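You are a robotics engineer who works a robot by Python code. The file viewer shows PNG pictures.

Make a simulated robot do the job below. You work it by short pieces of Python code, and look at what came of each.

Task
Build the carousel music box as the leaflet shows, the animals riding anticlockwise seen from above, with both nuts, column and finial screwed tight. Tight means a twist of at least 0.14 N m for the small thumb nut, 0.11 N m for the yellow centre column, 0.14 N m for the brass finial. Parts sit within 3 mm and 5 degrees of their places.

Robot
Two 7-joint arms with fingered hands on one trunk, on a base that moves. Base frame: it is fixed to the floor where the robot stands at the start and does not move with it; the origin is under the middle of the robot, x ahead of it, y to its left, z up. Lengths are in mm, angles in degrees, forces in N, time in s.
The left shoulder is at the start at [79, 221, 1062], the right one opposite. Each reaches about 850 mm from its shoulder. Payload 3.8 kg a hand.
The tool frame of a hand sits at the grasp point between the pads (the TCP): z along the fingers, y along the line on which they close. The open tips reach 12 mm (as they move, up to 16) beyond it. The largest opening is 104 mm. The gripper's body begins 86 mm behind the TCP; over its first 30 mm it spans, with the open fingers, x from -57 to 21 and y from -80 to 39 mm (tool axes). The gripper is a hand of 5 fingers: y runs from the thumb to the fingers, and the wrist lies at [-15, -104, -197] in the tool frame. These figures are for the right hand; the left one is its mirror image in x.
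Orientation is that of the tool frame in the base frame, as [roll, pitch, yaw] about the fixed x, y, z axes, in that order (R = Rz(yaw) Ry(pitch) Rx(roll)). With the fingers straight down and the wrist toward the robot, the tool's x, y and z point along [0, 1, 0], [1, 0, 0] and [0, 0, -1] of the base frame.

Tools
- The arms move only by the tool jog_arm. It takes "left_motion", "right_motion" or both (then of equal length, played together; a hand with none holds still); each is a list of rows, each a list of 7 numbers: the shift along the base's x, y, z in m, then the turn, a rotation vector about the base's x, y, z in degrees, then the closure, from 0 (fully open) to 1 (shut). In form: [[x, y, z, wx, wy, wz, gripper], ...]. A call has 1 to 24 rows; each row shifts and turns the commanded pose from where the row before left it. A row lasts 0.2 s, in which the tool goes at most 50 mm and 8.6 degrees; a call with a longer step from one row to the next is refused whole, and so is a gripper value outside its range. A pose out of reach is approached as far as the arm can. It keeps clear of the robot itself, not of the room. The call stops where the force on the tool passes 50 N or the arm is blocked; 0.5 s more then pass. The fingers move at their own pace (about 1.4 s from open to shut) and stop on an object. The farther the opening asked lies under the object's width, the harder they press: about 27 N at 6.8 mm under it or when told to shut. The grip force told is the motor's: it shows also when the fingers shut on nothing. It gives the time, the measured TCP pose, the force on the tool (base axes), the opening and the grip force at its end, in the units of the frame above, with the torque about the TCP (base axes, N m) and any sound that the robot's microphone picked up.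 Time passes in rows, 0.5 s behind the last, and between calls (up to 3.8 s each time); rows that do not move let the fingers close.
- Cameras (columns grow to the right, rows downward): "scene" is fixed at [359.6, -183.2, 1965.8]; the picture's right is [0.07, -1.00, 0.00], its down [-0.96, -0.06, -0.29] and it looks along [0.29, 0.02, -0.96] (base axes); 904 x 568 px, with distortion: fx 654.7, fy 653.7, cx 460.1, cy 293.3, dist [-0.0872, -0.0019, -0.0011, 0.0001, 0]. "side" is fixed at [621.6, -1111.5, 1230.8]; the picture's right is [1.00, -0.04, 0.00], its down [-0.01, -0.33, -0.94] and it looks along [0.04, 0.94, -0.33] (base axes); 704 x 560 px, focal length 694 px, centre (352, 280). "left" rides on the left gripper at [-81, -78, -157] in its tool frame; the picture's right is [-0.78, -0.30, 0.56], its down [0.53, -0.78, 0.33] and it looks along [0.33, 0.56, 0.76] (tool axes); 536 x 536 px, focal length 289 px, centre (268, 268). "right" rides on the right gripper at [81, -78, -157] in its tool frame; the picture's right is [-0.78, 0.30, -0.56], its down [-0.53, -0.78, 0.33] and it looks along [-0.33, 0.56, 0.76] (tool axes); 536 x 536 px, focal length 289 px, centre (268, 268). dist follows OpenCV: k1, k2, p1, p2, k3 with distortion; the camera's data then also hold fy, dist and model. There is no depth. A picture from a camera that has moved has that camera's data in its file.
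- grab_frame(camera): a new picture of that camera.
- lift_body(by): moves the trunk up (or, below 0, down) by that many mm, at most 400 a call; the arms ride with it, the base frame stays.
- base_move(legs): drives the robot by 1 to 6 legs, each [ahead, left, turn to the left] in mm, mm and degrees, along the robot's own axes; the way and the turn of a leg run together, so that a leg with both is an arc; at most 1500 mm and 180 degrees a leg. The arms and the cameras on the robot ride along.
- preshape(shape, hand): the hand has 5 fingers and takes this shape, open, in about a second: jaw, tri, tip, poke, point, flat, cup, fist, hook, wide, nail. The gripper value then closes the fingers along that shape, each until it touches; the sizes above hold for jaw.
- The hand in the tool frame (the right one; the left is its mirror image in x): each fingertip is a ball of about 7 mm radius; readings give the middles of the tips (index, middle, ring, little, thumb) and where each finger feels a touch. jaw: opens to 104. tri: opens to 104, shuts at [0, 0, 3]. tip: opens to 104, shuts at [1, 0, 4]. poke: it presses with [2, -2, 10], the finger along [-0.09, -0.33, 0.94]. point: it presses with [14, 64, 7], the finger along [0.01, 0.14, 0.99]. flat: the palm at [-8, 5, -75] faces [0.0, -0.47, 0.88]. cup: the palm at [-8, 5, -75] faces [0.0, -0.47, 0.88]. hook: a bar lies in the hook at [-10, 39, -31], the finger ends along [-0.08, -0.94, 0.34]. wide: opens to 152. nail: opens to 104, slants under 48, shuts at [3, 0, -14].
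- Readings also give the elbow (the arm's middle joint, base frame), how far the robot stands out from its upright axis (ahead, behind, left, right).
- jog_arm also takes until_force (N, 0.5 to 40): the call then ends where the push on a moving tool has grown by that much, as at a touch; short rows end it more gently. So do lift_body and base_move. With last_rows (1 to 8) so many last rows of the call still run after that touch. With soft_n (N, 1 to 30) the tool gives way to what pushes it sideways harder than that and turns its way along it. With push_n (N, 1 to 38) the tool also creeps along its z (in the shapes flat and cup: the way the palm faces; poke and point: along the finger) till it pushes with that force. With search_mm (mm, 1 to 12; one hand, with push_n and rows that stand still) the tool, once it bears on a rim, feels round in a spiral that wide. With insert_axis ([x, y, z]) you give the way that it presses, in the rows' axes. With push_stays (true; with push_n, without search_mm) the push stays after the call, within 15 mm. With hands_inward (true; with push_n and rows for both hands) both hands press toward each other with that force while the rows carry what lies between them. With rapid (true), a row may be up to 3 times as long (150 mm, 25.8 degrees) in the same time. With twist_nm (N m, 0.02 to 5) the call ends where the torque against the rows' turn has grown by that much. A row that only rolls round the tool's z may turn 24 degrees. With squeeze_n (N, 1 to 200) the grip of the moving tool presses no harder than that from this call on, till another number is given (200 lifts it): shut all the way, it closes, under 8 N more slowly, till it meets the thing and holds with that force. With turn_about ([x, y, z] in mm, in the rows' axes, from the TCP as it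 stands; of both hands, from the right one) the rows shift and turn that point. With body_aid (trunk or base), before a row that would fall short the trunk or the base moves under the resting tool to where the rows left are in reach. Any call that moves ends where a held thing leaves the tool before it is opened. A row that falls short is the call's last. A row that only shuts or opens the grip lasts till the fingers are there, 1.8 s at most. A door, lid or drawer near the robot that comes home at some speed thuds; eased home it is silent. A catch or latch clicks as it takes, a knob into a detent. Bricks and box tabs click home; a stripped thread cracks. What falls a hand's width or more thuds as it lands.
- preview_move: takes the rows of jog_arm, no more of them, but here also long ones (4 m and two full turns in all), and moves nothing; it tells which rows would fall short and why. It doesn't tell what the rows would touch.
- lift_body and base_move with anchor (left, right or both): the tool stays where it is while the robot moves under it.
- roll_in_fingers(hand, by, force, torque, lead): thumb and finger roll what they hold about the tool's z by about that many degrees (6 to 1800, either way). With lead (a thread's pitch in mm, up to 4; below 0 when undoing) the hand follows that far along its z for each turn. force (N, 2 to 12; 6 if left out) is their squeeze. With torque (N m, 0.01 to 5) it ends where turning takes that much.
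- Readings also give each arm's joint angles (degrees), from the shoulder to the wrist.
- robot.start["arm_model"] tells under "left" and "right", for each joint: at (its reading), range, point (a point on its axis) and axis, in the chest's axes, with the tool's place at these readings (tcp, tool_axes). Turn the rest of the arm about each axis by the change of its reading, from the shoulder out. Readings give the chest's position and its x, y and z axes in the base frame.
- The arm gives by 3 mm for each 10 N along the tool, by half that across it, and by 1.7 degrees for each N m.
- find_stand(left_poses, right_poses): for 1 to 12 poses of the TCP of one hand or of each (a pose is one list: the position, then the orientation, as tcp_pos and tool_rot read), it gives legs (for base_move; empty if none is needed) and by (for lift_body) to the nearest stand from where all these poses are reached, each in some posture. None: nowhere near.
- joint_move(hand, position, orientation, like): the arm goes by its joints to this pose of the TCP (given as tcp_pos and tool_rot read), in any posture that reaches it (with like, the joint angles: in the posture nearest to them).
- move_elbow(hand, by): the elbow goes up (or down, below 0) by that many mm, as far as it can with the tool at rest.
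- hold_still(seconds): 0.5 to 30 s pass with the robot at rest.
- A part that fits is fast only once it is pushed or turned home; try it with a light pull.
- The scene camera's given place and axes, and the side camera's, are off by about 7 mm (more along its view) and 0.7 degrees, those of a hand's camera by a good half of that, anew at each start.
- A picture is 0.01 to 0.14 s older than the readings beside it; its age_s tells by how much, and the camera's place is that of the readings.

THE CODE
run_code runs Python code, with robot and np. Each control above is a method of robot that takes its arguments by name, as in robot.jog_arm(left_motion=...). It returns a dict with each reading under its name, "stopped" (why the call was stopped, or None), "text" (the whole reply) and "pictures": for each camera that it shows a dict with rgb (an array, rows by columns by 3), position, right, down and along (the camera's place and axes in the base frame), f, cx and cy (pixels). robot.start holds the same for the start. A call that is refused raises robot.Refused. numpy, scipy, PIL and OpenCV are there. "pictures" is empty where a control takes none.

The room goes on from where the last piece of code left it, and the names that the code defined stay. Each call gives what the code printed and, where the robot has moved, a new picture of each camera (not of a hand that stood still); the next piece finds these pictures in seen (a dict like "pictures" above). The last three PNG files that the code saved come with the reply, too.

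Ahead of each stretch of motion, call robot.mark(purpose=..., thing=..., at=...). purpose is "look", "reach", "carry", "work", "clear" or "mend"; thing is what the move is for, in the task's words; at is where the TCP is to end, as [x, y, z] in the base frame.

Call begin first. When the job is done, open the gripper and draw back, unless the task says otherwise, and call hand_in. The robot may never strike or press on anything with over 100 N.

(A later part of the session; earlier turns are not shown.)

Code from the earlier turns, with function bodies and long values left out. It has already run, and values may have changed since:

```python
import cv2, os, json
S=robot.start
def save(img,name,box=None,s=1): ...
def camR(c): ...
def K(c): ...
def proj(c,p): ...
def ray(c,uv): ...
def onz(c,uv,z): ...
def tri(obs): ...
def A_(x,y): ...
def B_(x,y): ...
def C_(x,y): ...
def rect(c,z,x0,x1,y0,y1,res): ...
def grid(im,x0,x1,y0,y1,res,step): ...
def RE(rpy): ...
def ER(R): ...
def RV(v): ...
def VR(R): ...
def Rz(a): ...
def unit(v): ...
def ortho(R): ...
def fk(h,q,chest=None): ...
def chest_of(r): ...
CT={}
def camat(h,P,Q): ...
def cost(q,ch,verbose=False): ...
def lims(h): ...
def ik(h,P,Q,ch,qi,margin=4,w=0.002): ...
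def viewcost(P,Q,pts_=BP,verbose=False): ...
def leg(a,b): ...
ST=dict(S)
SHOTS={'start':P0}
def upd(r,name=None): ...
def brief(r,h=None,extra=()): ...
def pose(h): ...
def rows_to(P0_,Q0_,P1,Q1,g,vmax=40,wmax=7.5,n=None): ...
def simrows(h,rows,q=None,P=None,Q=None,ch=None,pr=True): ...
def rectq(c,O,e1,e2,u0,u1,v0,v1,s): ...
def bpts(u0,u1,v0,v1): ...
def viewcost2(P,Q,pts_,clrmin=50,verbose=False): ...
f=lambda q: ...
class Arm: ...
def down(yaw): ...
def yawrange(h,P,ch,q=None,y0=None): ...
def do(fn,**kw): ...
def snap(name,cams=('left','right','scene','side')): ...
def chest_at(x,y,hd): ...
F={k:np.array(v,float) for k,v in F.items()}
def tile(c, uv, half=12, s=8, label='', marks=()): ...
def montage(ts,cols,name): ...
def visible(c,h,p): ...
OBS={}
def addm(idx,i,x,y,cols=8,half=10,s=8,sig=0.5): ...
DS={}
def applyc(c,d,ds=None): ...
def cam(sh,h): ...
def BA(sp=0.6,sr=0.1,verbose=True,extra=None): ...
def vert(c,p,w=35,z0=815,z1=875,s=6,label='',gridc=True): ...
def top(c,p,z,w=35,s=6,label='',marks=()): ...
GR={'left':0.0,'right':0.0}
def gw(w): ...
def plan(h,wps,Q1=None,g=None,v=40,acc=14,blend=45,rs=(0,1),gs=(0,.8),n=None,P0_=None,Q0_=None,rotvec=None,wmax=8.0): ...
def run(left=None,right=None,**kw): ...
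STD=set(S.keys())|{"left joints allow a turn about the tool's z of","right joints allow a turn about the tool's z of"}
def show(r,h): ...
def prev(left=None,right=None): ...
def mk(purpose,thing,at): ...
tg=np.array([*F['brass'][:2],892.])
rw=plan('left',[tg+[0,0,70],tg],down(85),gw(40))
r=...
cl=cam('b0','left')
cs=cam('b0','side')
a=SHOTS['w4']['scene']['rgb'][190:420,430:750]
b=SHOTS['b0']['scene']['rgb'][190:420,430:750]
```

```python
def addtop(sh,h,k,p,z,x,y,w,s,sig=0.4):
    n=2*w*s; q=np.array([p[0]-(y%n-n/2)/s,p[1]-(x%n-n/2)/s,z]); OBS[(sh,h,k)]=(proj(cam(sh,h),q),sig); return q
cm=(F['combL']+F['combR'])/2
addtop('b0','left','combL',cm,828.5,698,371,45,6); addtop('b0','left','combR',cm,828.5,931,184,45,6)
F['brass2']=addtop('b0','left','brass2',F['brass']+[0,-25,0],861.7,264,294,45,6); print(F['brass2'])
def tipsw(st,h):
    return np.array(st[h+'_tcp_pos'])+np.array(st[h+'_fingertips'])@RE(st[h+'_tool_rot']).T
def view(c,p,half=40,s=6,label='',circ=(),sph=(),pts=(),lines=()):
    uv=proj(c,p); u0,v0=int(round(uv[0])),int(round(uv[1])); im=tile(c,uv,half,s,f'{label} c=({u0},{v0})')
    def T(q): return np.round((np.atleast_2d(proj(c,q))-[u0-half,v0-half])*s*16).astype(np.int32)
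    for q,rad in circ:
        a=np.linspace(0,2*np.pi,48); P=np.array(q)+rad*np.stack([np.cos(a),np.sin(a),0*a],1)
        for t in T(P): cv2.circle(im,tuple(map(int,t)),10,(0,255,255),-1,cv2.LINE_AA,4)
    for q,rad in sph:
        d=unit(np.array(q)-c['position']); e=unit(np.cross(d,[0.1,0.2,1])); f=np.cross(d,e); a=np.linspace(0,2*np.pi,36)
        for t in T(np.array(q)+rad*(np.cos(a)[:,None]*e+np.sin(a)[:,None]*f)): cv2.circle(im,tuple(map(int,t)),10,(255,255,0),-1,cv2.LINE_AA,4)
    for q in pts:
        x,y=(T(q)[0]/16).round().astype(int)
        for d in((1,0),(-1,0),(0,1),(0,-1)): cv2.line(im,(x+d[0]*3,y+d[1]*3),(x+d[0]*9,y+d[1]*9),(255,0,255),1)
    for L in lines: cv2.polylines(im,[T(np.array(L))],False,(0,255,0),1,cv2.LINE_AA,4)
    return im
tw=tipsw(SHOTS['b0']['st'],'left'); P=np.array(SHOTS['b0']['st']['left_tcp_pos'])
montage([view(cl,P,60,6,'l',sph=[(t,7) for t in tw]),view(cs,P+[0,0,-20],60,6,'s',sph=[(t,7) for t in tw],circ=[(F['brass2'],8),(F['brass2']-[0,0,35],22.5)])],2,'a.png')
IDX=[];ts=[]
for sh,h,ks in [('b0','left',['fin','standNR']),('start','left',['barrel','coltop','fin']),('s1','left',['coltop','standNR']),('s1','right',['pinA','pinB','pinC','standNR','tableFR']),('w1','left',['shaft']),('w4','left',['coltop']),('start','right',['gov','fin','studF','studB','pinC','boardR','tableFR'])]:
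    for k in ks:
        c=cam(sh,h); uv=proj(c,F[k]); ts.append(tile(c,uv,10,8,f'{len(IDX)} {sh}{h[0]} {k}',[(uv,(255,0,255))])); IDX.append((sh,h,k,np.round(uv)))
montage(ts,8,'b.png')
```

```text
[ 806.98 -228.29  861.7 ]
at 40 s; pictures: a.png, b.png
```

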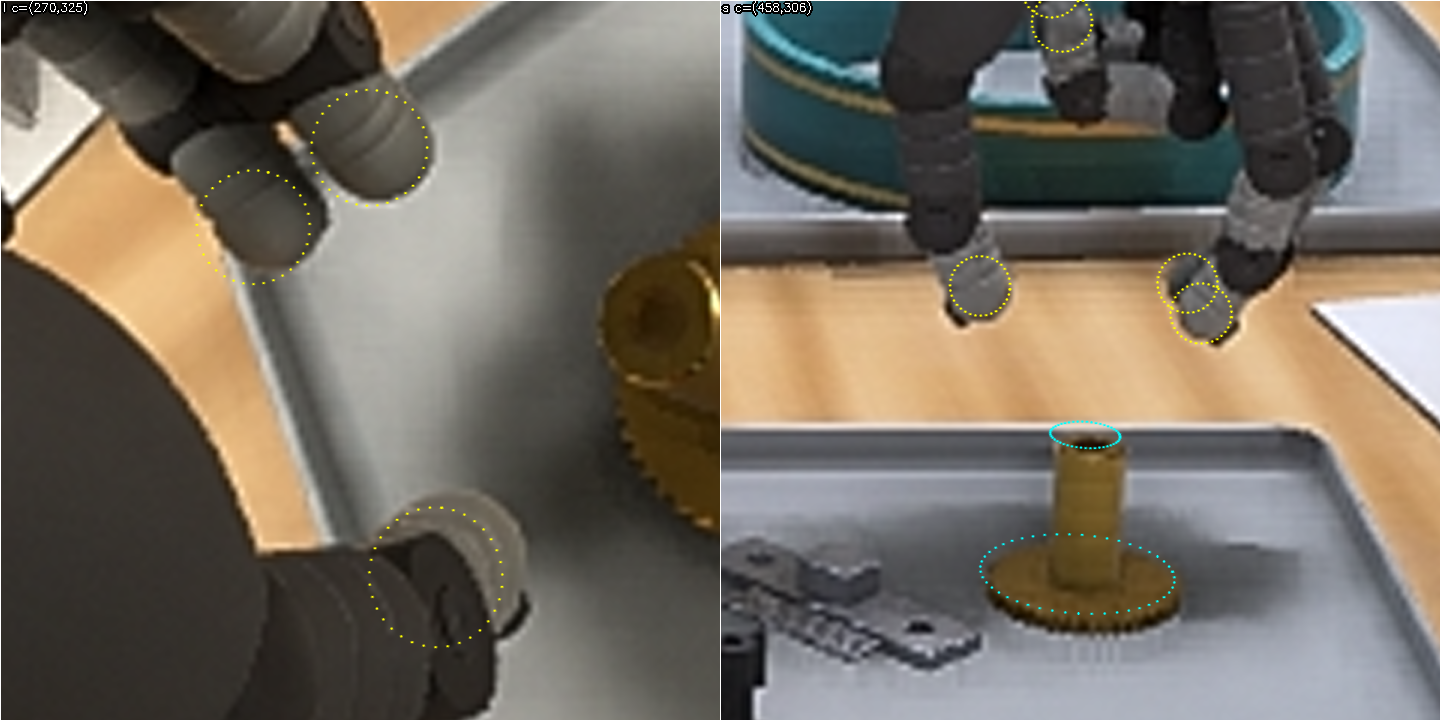

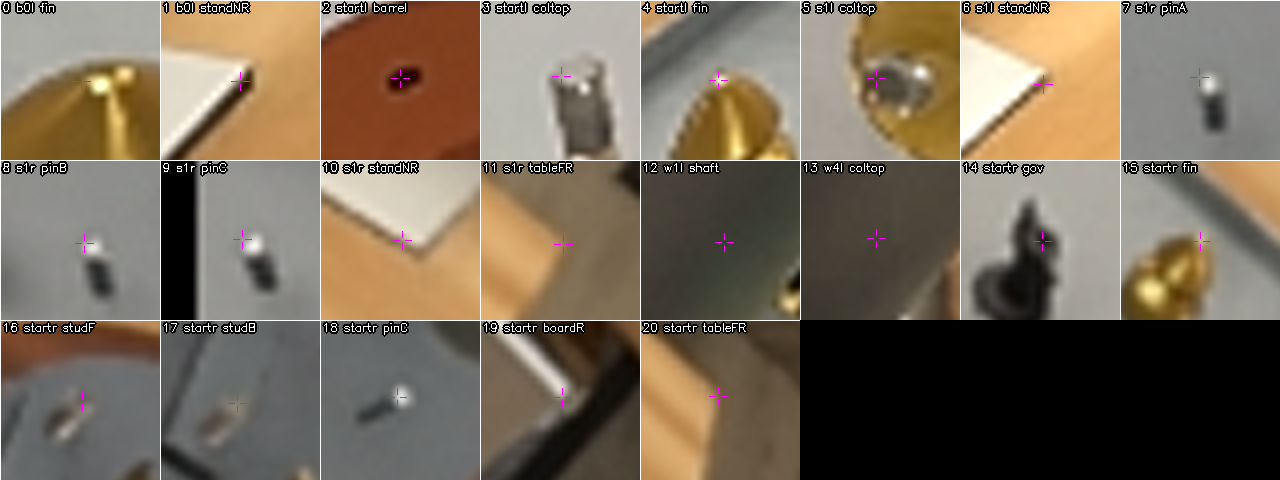

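```python
for i,(x,y) in {0:(100,84),1:(251,69),2:(403,79),3:(574,77),4:(720,79),5:(888,82),6:(1046,74),7:(1208,82),8:(92,245),9:(252,244),10:(419,249),11:(562,240),14:(1042,240),15:(1203,243),18:(402,397),20:(719,397)}.items(): addm(IDX,i,x,y,sig=0.6)
del OBS[('b0','left','brass2')]
snap('b1')
for h in('left','side'): print(h,SHOTS['b0'][h]['age_s'],SHOTS['b1'][h]['age_s'],SHOTS['b0'][h]['position'],SHOTS['b1'][h]['position'])
BA(verbose=1)
DS[('b1','left')]=DS[('b0','left')]; print(DS[('b0','left')])
cl=cam('b1','left'); cs=cam('b1','side')
montage([top(cl,F['brass2'],F['brass'][2],30,8,'brass'),view(cs,F['brass2']-[0,0,20],30,8,'s',circ=[(F['brass2'],8),(F['brass2']-[0,0,35],22.5)])],2,'a.png')
```

```text
left 0.032 0.025 [ 727.3 -280.3 1047.9] [ 727.2 -280.3 1048. ]
side 0.029 0.029 [  621.6 -1111.5  1230.8] [  621.6 -1111.5  1230.8]
left [-0.52 -1.19 -3.95  0.02  0.15  0.03] +- [1.3  1.26 1.66 0.09 0.09 0.08]
right [-3.81 -0.47  1.81 -0.06  0.29  0.12] +- [1.75 1.56 1.86 0.15 0.15 0.14]
scene [ 2.02  0.11 -7.94 -0.36 -0.58  0.11] +- [2.89 3.25 2.61 0.17 0.14 0.09]
side [ 1.18 -0.15 -2.13  0.15 -0.    0.14] +- [1.81 2.39 2.09 0.12 0.1  0.14]
rms 0.49 big [(('start', 'scene', 'standNR'), array([ 1.2, -0.5])), (('start', 'scene', 'fin'), array([ 0.8, -2. ])), (('start', 'scene', 'tableFR'), array([-1.4,  0.5])), (('start', 'side', 'standNL'), array([-1.3,  0.6]))]
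barrel [ 687.04 -367.61  842.14] [1.13 0.89 2.12]
boardL [ 947.45  -36.73 1082.82] [1.01 0.76 2.18]
boardR [1011.2  -451.69 1082.81] [1.42 1.31 2.31]
brass [ 810.2  -204.11  860.72] [1.16 0.87 2.3 ]
canopy [680.74 326.58 866.61] [1.31 1.98 2.76]
coltop [ 578.33 -204.67  970.78] [1.09 0.88 2.1 ]
combL [ 733.04 -221.23  827.95] [1.06 0.84 2.21]
combR [ 764.54 -260.05  827.17] [1.04 0.81 2.21]
fin [ 822.36 -387.48  856.39] [1.06 0.83 2.13]
gov [ 717.05 -309.82  848.17] [1.13 0.87 2.18]
nut1 [ 612.72 -289.08  835.95] [1.12 0.9  2.14]
nut2 [ 617.82 -414.27  836.62] [1.28 1.18 2.17]
pinA [ 703.6  -614.34  859.95] [1.21 1.04 2.14]
pinB [ 681.09 -603.83  859.99] [1.2  1.04 2.13]
pinC [ 641.12 -607.28  859.95] [1.22 1.01 2.07]
shaft [ 679.42 -564.54  908.41] [1.2  1.12 2.12]
standNL [907.81 -43.41 819.93] [1.43 1.07 2.6 ]
standNR [ 969.24 -457.84  821.54] [1.12 0.86 2.2 ]
studB [ 652.36 -500.35  869.4 ] [1.21 1.15 2.15]
studF [ 702.53 -499.07  869.24] [1.2  1.16 2.17]
tableFR [1194.89 -752.87  818.66] [1.98 1.2  2.9 ]
tableNL [455.56 459.44 814.43] [1.84 3.07 3.6 ]
white [ 554.49 -325.72  842.2 ] [1.22 1.12 2.19]
[ 0.23  0.16  0.04  0.03 -0.02 -0.03]
at 40 s; pictures: a.png
```

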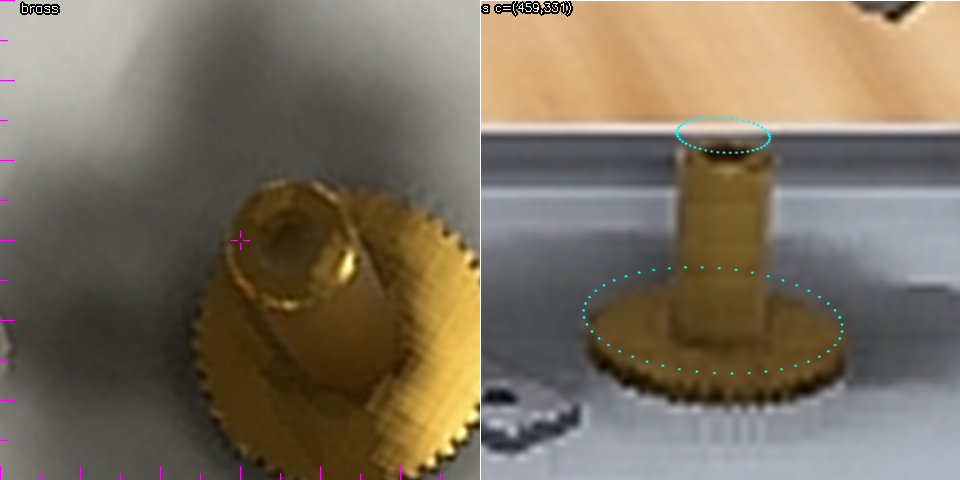

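```python
F['brass2']=np.array([806.5,-234.9,860.7])
Q=down(85); tg=F['brass2']-Q@np.array([0.6,1.5,0]); tg[2]=851
rw=plan('left',[tg+[0,0,28],tg],Q,gw(36),v=18,acc=8,blend=15)
r=run(left=rw,until_force=None) if False else run(left=rw)
snap('b2'); cl=cam('b2','left'); cs=cam('b2','side'); tw=tipsw(ST,'left')
montage([top(cl,F['brass2'],860.7,30,8,'brass'),view(cs,F['brass2']-[0,0,10],30,8,'s',circ=[(F['brass2'],8)],sph=[(t,7) for t in tw])],2,'a.png')
```

```text
t42.0 left [805.0, -237.1, 854.1] [-180.0, 0.1, 84.8] F [-1.0, -0.4, -0.2] M [-0.04, 0.02, -0.01] w 34.8 g 0.1 | stop: None
   tips [[-8.4, 25.7, 4.1], [8.9, 25.2, 3.9], [25.3, -6.5, -56.0], [35.3, -8.3, -61.4], [-0.3, -25.7, 3.7]] q [103.7, 39.4, -120.8, 84.3, 64.1, -38.7, 58.9] elb [461.3, -36.1, 1188.2]
at 42 s; pictures: scene, left, side, a.png
```

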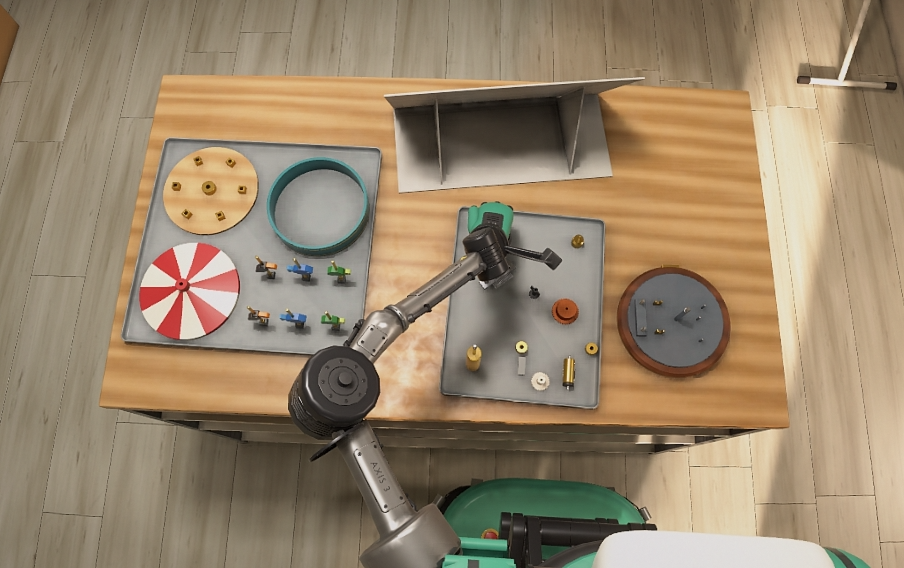

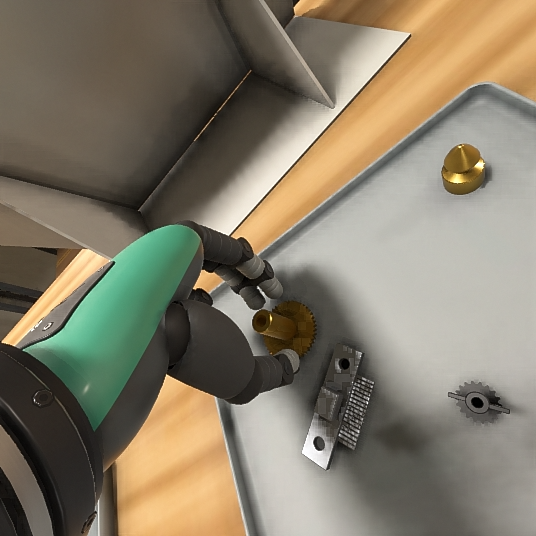

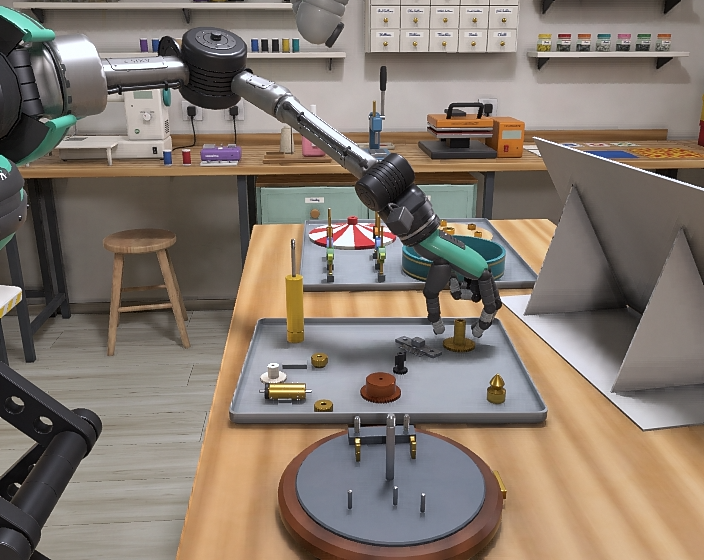

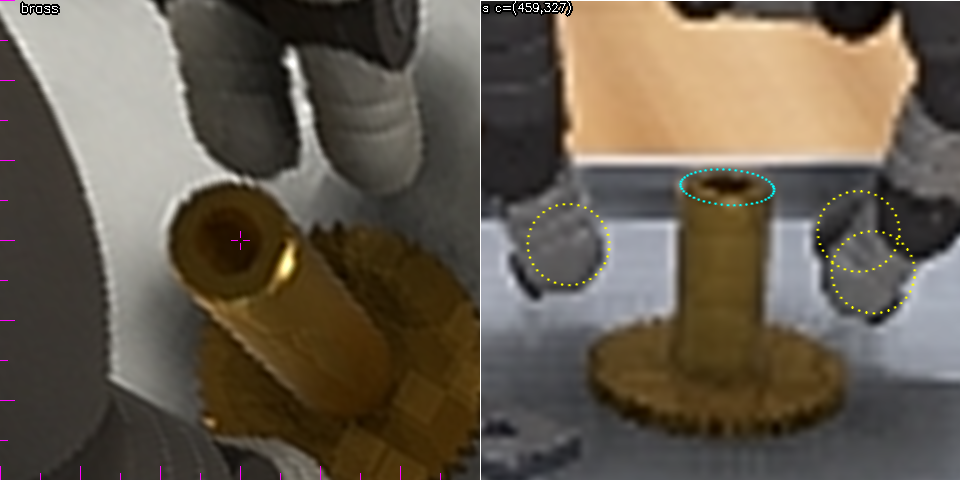

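```python
def tcp_from_cam(sh,h):
    c=SHOTS[sh][h]; Q=camR(c).T@CTn[h][1]; return c['position']-Q@CTn[h][0],Q
# mean camera-in-tool from all shots with readings
CTn={}
for h in('left','right'):
    ps=[];rs=[]
    for k,d in SHOTS.items():
        if 'st' in d and h in d:
            Q=RE(d['st'][h+'_tool_rot']); ps.append(Q.T@(d[h]['position']-np.array(d['st'][h+'_tcp_pos']))); rs.append(VR((camR(d[h])@Q).T@CT[h][1]))
    print(h,np.array(ps),np.array(rs)); CTn[h]=(np.mean(ps,0),CT[h][1]@RV(np.mean(rs,0)).T)
rw=[[0.0002,0.0025,-0.003,0,0,0,gw(28)],[0,0,0,0,0,0,1.0]]
r=run(left=rw,squeeze_n=14)
snap('b3'); cl=cam('b3','left'); cs=cam('b3','side'); tw=tipsw(ST,'left')
montage([top(cl,F['brass2'],860.7,30,8,'brass'),view(cs,F['brass2']-[0,0,10],30,8,'s',circ=[(F['brass2'],8)],sph=[(t,7) for t in tw])],2,'a.png')
```

```text
left [[ -82.14  -79.27 -156.5 ]
 [ -80.63  -78.16 -157.85]
 [ -81.19  -79.51 -157.64]
 [ -83.57  -76.99 -157.77]
 [ -83.57  -77.09 -157.87]
 [ -81.53  -78.56 -156.36]] [[-0.04 -0.08  0.1 ]
 [ 0.01 -0.21  0.02]
 [-0.01 -0.22  0.02]
 [-0.01 -0.16 -0.06]
 [-0.04 -0.16 -0.05]
 [-0.    0.03  0.08]]
right [[  80.72  -79.07 -159.32]
 [  79.82  -77.25 -157.77]
 [  78.89  -77.59 -157.91]
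 [  79.12  -77.45 -158.11]
 [  79.02  -77.55 -158.21]
 [  78.89  -77.59 -157.91]] [[ 0.11 -0.04  0.04]
 [ 0.1  -0.16  0.05]
 [ 0.09 -0.22 -0.11]
 [ 0.12 -0.22 -0.02]
 [ 0.12 -0.23 -0.01]
 [ 0.1  -0.21 -0.11]]
t44.1 left [804.9, -234.7, 851.1] [-180.0, 0.0, 84.8] F [-0.1, 0.5, -0.2] M [-0.03, 0.03, -0.04] w 9.7 g 10.9 | stop: None
   tips [[-8.6, 10.4, 3.9], [8.5, 10.7, 4.7], [25.1, -7.2, -59.6], [35.9, -8.5, -66.2], [0.6, -12.0, 1.9]] q [103.3, 39.5, -120.9, 84.1, 63.9, -38.3, 58.9] elb [459.2, -35.8, 1186.9]
   * left_touch : [[-6.0, 6.7, 3.5], [4.6, 8.1, 4.3], None, None, [0.1, -5.8, 3.3]]
at 44 s; pictures: scene, left, side, a.png
```

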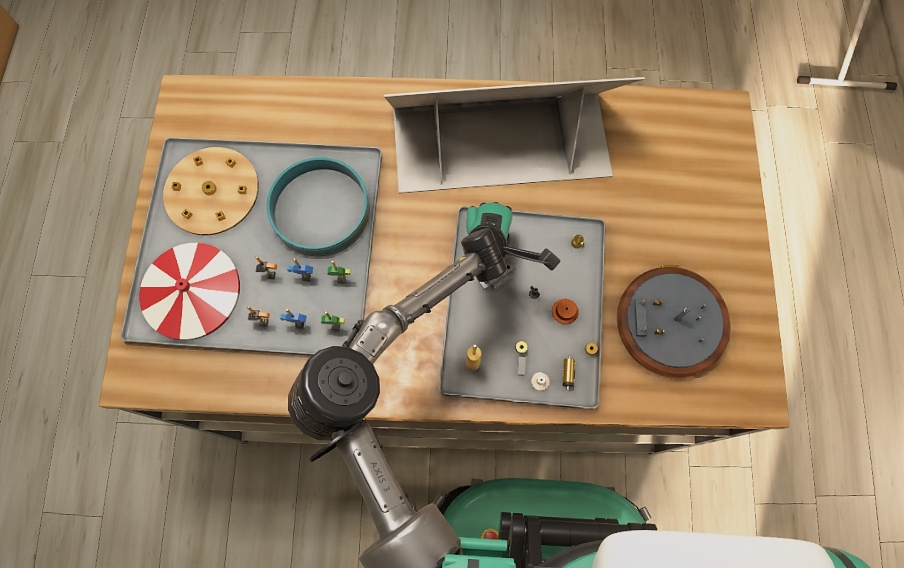

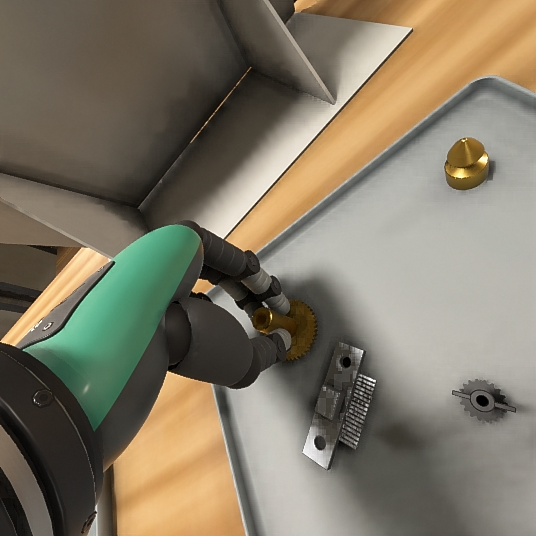

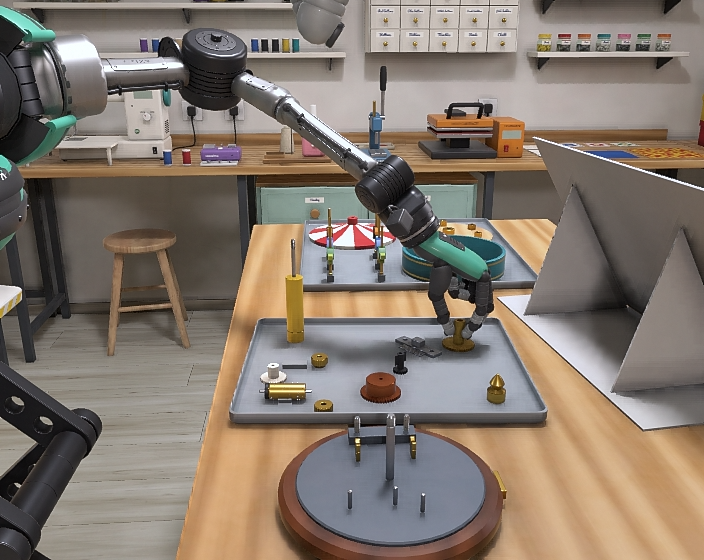

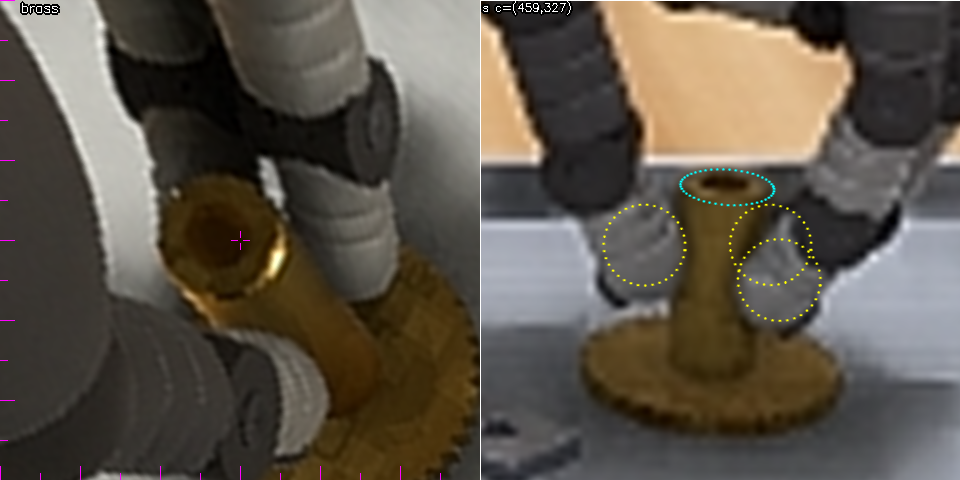

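```python
CTn['left']=(np.array([-81.3,-78.2,-157.4]),CTn['left'][1]); CTn['right']=(np.array([80.6,-78.,-157.8]),CTn['right'][1])
def tcpc(sh,h):
    P,Q=tcp_from_cam(sh,h); d=DS.get((sh,h))
    if d is not None:
        cp=SHOTS[sh][h]['position']; P=cp+d[:3]+RV(d[3:])@(P-cp); Q=RV(d[3:])@Q
    return P,Q
def intool(sh,h,p): P,Q=tcpc(sh,h); return Q.T@(np.array(p)-P)
def fromtop(p,z,x,y,w,s): n=2*w*s; return np.array([p[0]-(y%n-n/2)/s,p[1]-(x%n-n/2)/s,z])
hub=intool('b3','left',fromtop(F['brass2'],860.7,219,234,30,8)); print(hub,tcpc('b3','left')[0])
Q=down(85); tg=F['shaft']-Q@np.array([hub[0],hub[1],0]); tg[2]=951
mk('carry','brass centre gear',[*tg[:2],872])
P,_=pose('left')
rw=plan('left',[P+[0,0,70],tg+[8,20,14],tg],Q,v=40,acc=12); print(len(rw))
if prev(left=rw): r=run(left=rw); snap('b4')
cl=cam('b4','left'); cs=cam('b4','side'); P,Q=tcpc('b4','left'); hw=P+Q@hub; print(hw)
montage([view(cl,F['shaft']-[0,0,40],90,4,'l',circ=[(hw,8),(hw-[0,0,34.5],22.5),(F['shaft']-[0,0,66],4)],pts=[F[k] for k in('pinA','pinB','pinC','studF','studB')]),view(cs,F['shaft'],60,6,'s',circ=[(hw,8),(hw-[0,0,34.5],22.5)],pts=[F['shaft']])],2,'a.png')
```

```text
[ 1.82  1.72 -9.57] [ 805.35 -233.93  851.14]
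13
every row is in reach
t47.2 left [678.2, -566.2, 951.5] [179.9, -0.1, 84.9] F [-0.7, 0.1, -0.7] M [0.01, -0.02, -0.01] w 9.4 g 14.3 | stop: None
   tips [[-8.1, 11.4, 4.1], [8.5, 10.7, 4.7], [25.2, -5.5, -64.8], [37.0, -6.1, -70.6], [-0.6, -10.9, 1.6]] q [110.5, -0.7, -108.8, 85.8, 67.0, -68.4, 90.2] elb [506.1, -232.6, 1239.1]
   * left_touch : [[-4.9, 7.7, 3.2], [5.4, 7.7, 4.1], None, None, [-0.2, -5.9, 3.5]]
[ 679.18 -565.58  960.56]
at 47 s; pictures: scene, left, side, a.png
```

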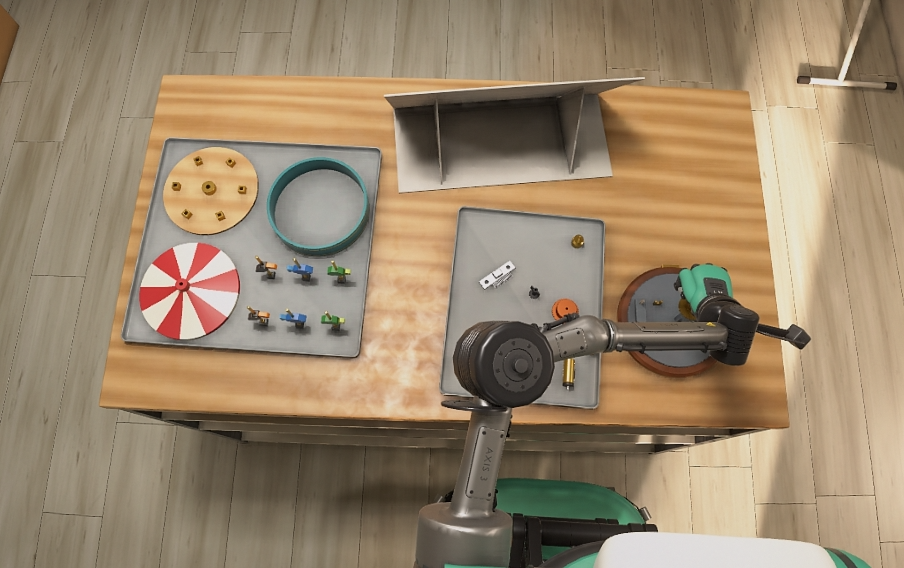

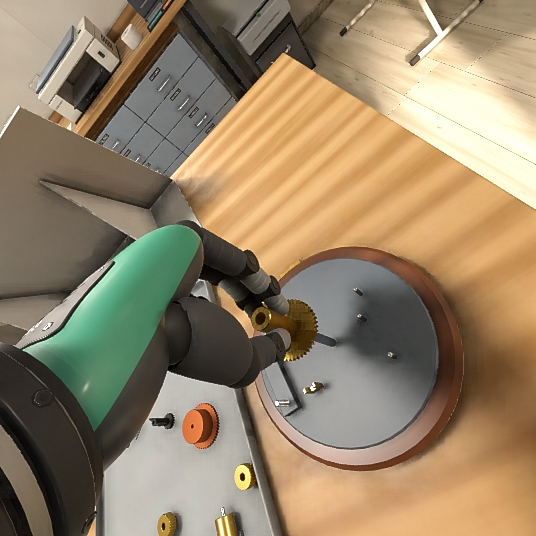

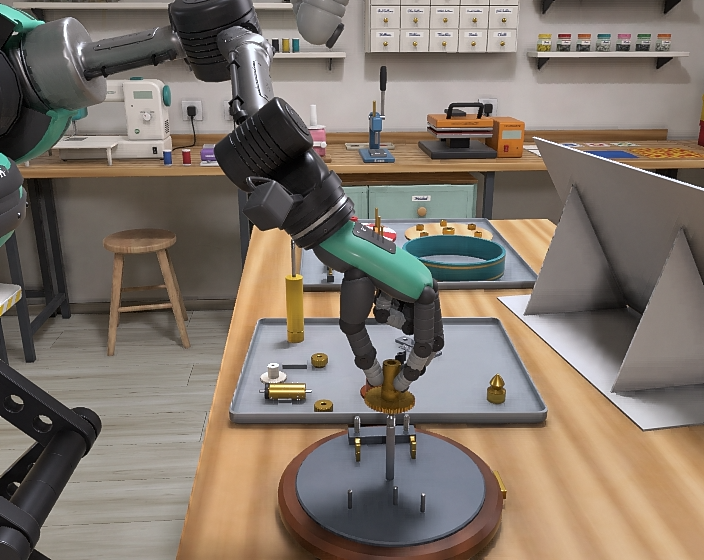

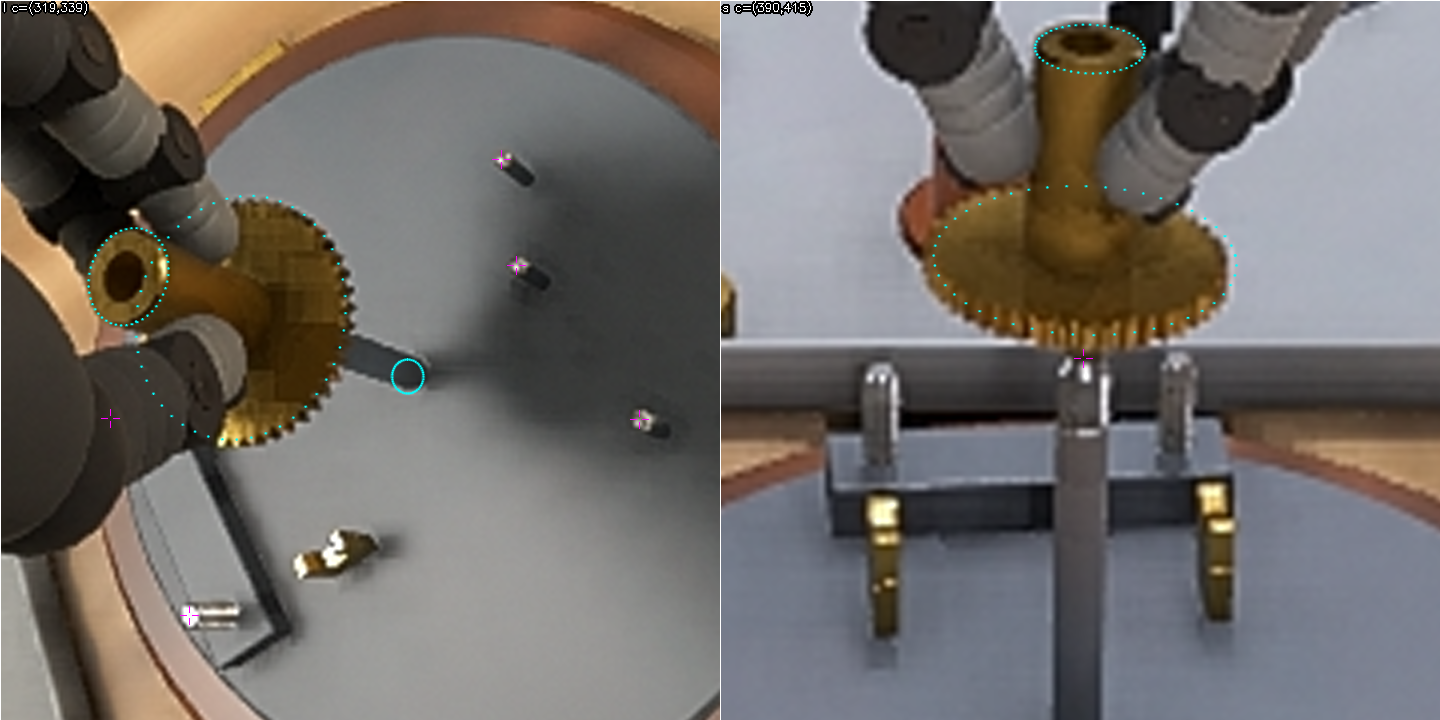

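```python
def lin(h,d,n,g=None,w=(0,0,0)):
    g=GR[h] if g is None else g
    return [[*[float(v)/n/1000 for v in d],*[float(v)/n for v in w],g] for i in range(n)]
rw=lin('left',[1.3,0,-4],1)+lin('left',[0,0,-82],17)
r=run(left=rw,until_force=4); print(r['text'][:0])
snap('b5'); cl=cam('b5','left'); cs=cam('b5','side'); P,Q=tcpc('b5','left'); hw=P+Q@hub; print(hw)
montage([view(cl,hw-[0,0,20],90,4,'l',circ=[(hw,8),(hw-[0,0,34.5],22.5)],pts=[F[k] for k in('pinA','pinB','pinC','studF','studB')]),view(cs,hw-[0,0,20],60,6,'s',circ=[(hw,8),(hw-[0,0,34.5],22.5)],pts=[F['shaft']])],2,'a.png')
```

```text
t51.5 left [677.6, -565.7, 870.2] [179.9, 0.1, 84.8] F [-0.1, -3.1, -0.8] M [-0.01, -0.01, -0.01] w 9.8 g 13.6 | stop: stopped in row 18 (left hand): the force on the tool changed by as much as was asked; the commanded pose now lies on the row's line, as far along as the tool got
   tips [[-7.6, 10.6, 3.1], [9.0, 9.5, 4.0], [25.2, -5.5, -64.8], [37.0, -6.1, -70.6], [-1.1, -11.3, 2.3]] q [99.0, -1.4, -109.9, 82.9, 55.4, -67.3, 92.7] elb [510.6, -235.9, 1172.9]
   * left_touch : [[-6.3, 7.5, 3.4], [4.1, 8.1, 5.8], None, None, [-0.1, -6.1, 2.8]]
   * stopped in row 18 (left hand) : the force on the tool changed by as much as was asked; the commanded pose now lies on the row's line, as far along as the tool got

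[ 680.56 -564.51  879.  ]
at 51 s; pictures: scene, left, side, a.png
```

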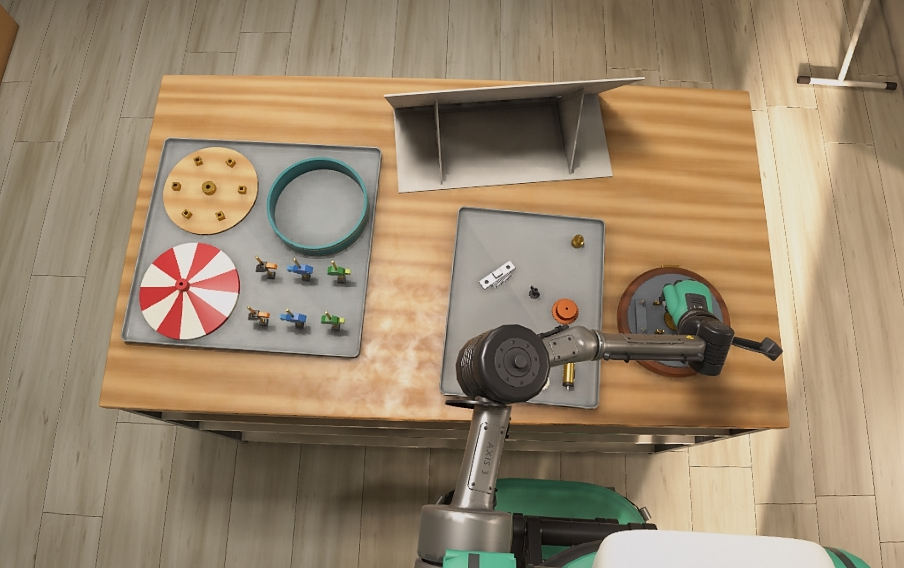

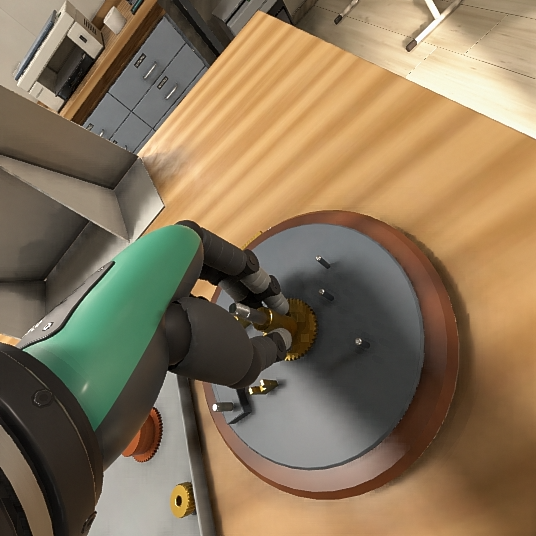

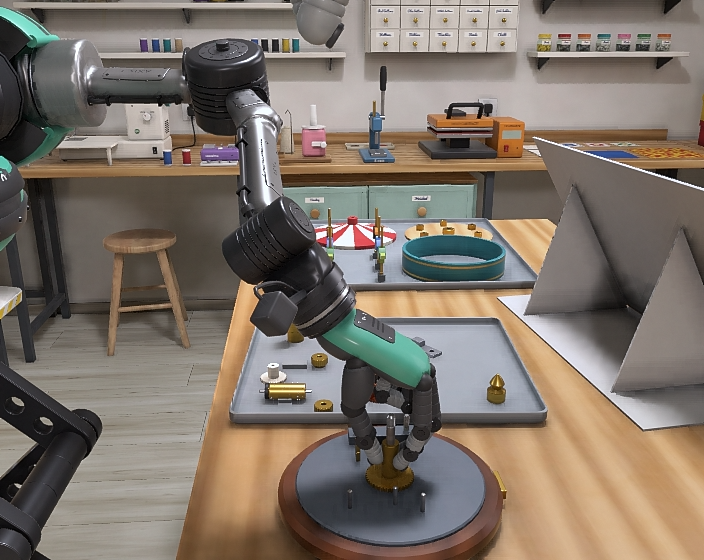

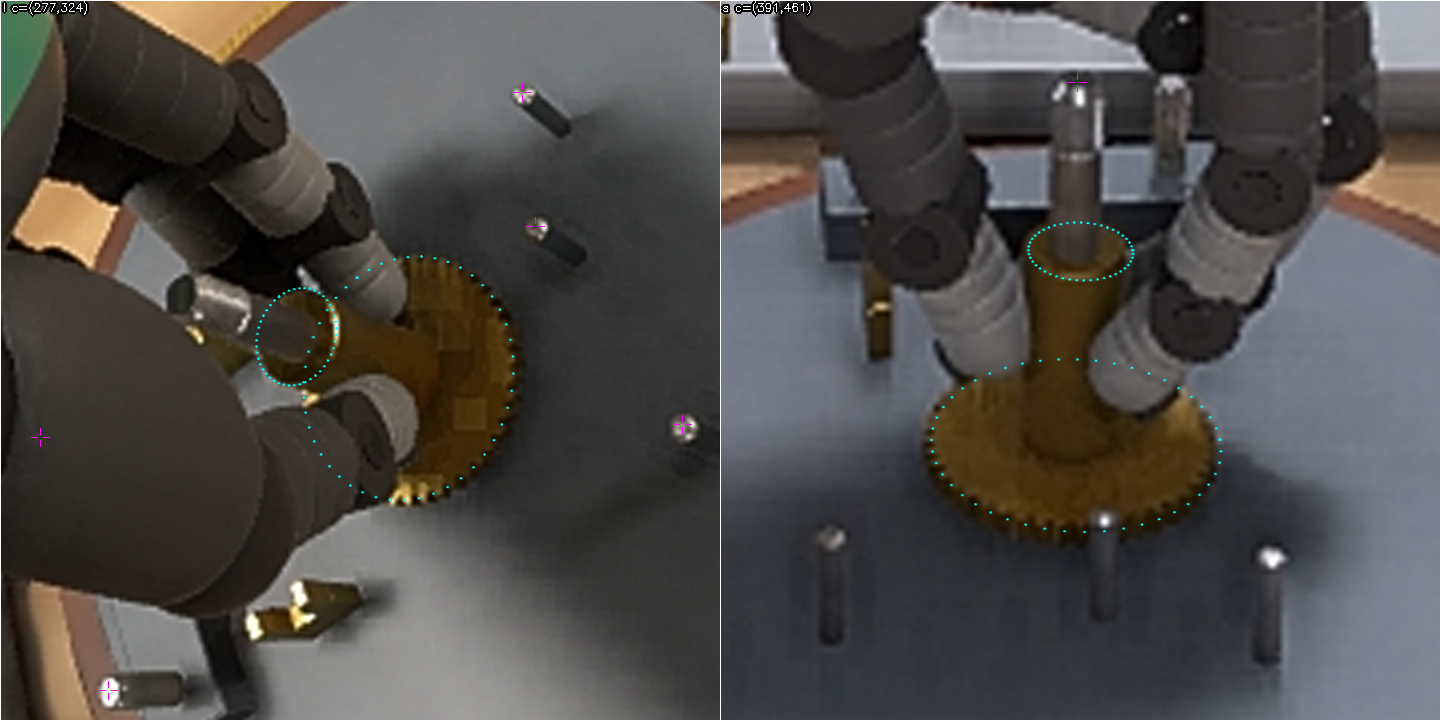

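```python
mk('clear','brass centre gear',[720,-20,1030])
P,Q=pose('left')
r=run(left=[[0,0,0,0,0,0,gw(36)]])
rl=plan('left',[P+[0,0,130],[720,-20,1030]],down(100),gw(40),v=45,acc=14,rs=(.15,1))
tg=np.array([*F['white'][:2],880.])
rr=plan('right',[tg+[0,-60,110],tg],down(125),gw(30),v=45,acc=14,blend=60)
rr=[[0,0,0,0,0,0,GR['right']]]*3+rr
print(len(rl),len(rr)); n=max(len(rl),len(rr)); rl=rl+[[0]*6+[rl[-1][6]]]*(n-len(rl)); rr=rr+[[0]*6+[rr[-1][6]]]*(n-len(rr))
if prev(left=rl,right=rr):
    mk('reach','white gear',[*tg[:2],840])
    r=run(left=rl,right=rr); snap('g0')
```

```text
t53.1 left [678.1, -564.1, 869.7] [179.9, 0.1, 84.8] F [-0.9, 0.6, -0.7] M [-0.02, 0.03, -0.01] w 36.8 g 0.1 | stop: None
   tips [[-8.4, 25.1, 4.2], [8.8, 25.2, 4.1], [25.0, -6.1, -55.1], [36.3, -7.8, -61.8], [0.8, -25.3, 3.3]] q [99.0, -1.3, -109.9, 82.8, 55.4, -67.3, 92.7] elb [510.6, -235.9, 1172.9]
   * left_mean force : [-0.07, -0.79, 0.06]
   * right_mean force : [-0.07, 0.02, 0.12]
17 21
every row is in reach
t57.8 left [720.7, -20.6, 1029.8] [179.9, -0.1, 100.0] F [0.7, -0.5, -0.3] M [-0.01, 0.0, -0.01] w 40.5 g 0.1 | stop: None
   tips [[-8.5, 27.1, 3.9], [8.9, 26.9, 4.0], [25.0, -6.1, -55.1], [36.3, -7.8, -61.8], [1.1, -27.5, 3.8]] q [116.5, 78.3, -103.4, 101.9, 73.6, -64.6, 37.4] elb [304.1, 81.6, 1192.9]
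t57.8 right [553.3, -323.9, 880.7] [180.0, -0.1, 124.8] F [-0.1, -0.3, 0.7] M [0.01, -0.01, -0.03] w 29.7 g 0.1 | stop: None
   tips [[8.1, 21.3, 3.8], [-9.3, 21.3, 4.2], [-24.7, -7.1, -54.7], [-37.2, -8.9, -61.4], [0.2, -22.3, 3.0]] q [59.4, 19.9, -75.6, 118.1, 29.2, -82.7, 52.2] elb [443.7, -718.5, 1004.1]
at 58 s; pictures: scene, right, left, side
```

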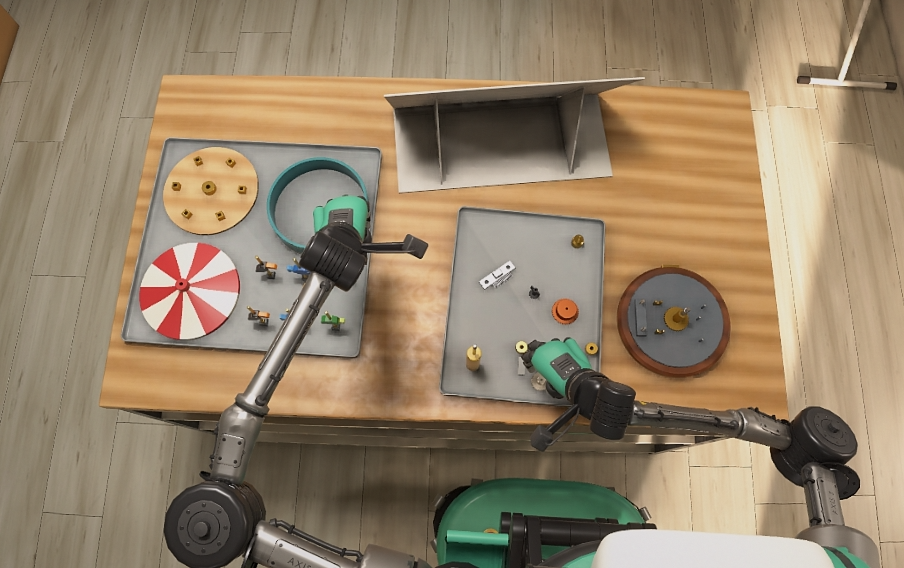

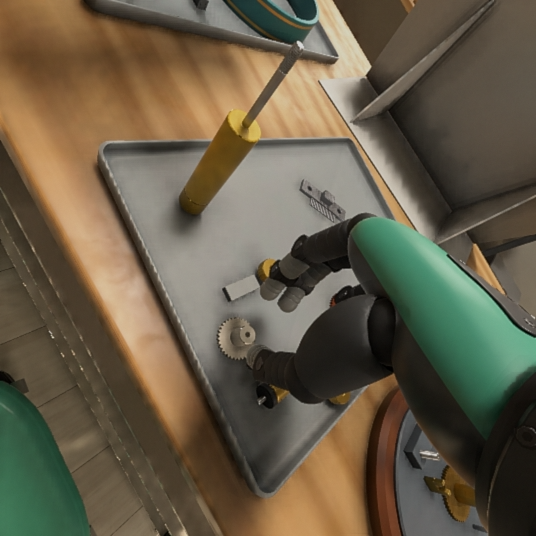

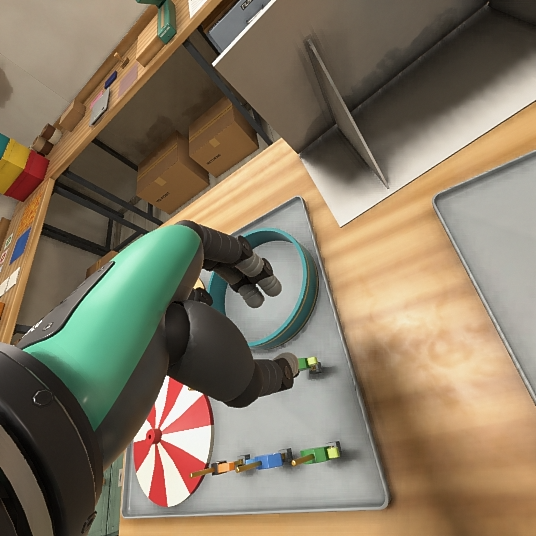

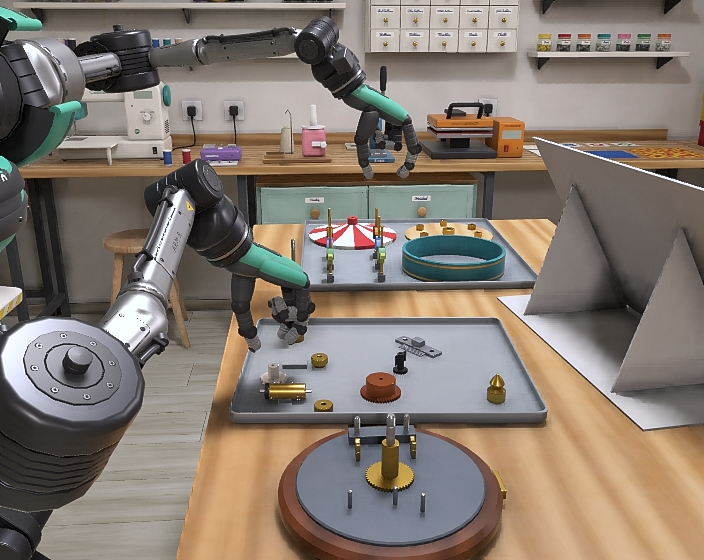

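```python
def pick(spec,name='b.png',half=10,s=8,cols=8):
    idx=[];ts=[]
    for sh,h,ks in spec:
        c=cam(sh,h)
        for k in ks:
            uv=proj(c,F[k]); ts.append(tile(c,uv,half,s,f'{len(idx)} {sh}{h[0]} {k}',[(uv,(255,0,255))])); idx.append((sh,h,k,np.round(uv)))
    montage(ts,cols,name); return idx
IDX=pick([('g0','right',['white','coltop','combL','combR','studB','standNL']),('b2','left',['gov','fin','combL','combR','standNR']),('b4','left',['pinA','pinB','pinC','studB','barrel','nut2','nut1','tableFR']),('b5','left',['pinA','pinB','pinC','studB','nut2','shaft','tableFR']),('g0','left',['canopy','standNL','boardL'])])
cr=cam('g0','right'); tw=tipsw(ST,'right'); cs=cam('g0','side')
montage([view(cr,F['white']+[0,0,15],60,6,'r',circ=[(F['white'],7),(F['white']-[0,0,16],17)],sph=[(t,7) for t in tw]),view(cs,F['white']+[0,0,15],60,6,'s',circ=[(F['white'],7)],sph=[(t,7) for t in tw])],2,'a.png')
```

```text
at 58 s; pictures: b.png, a.png
```

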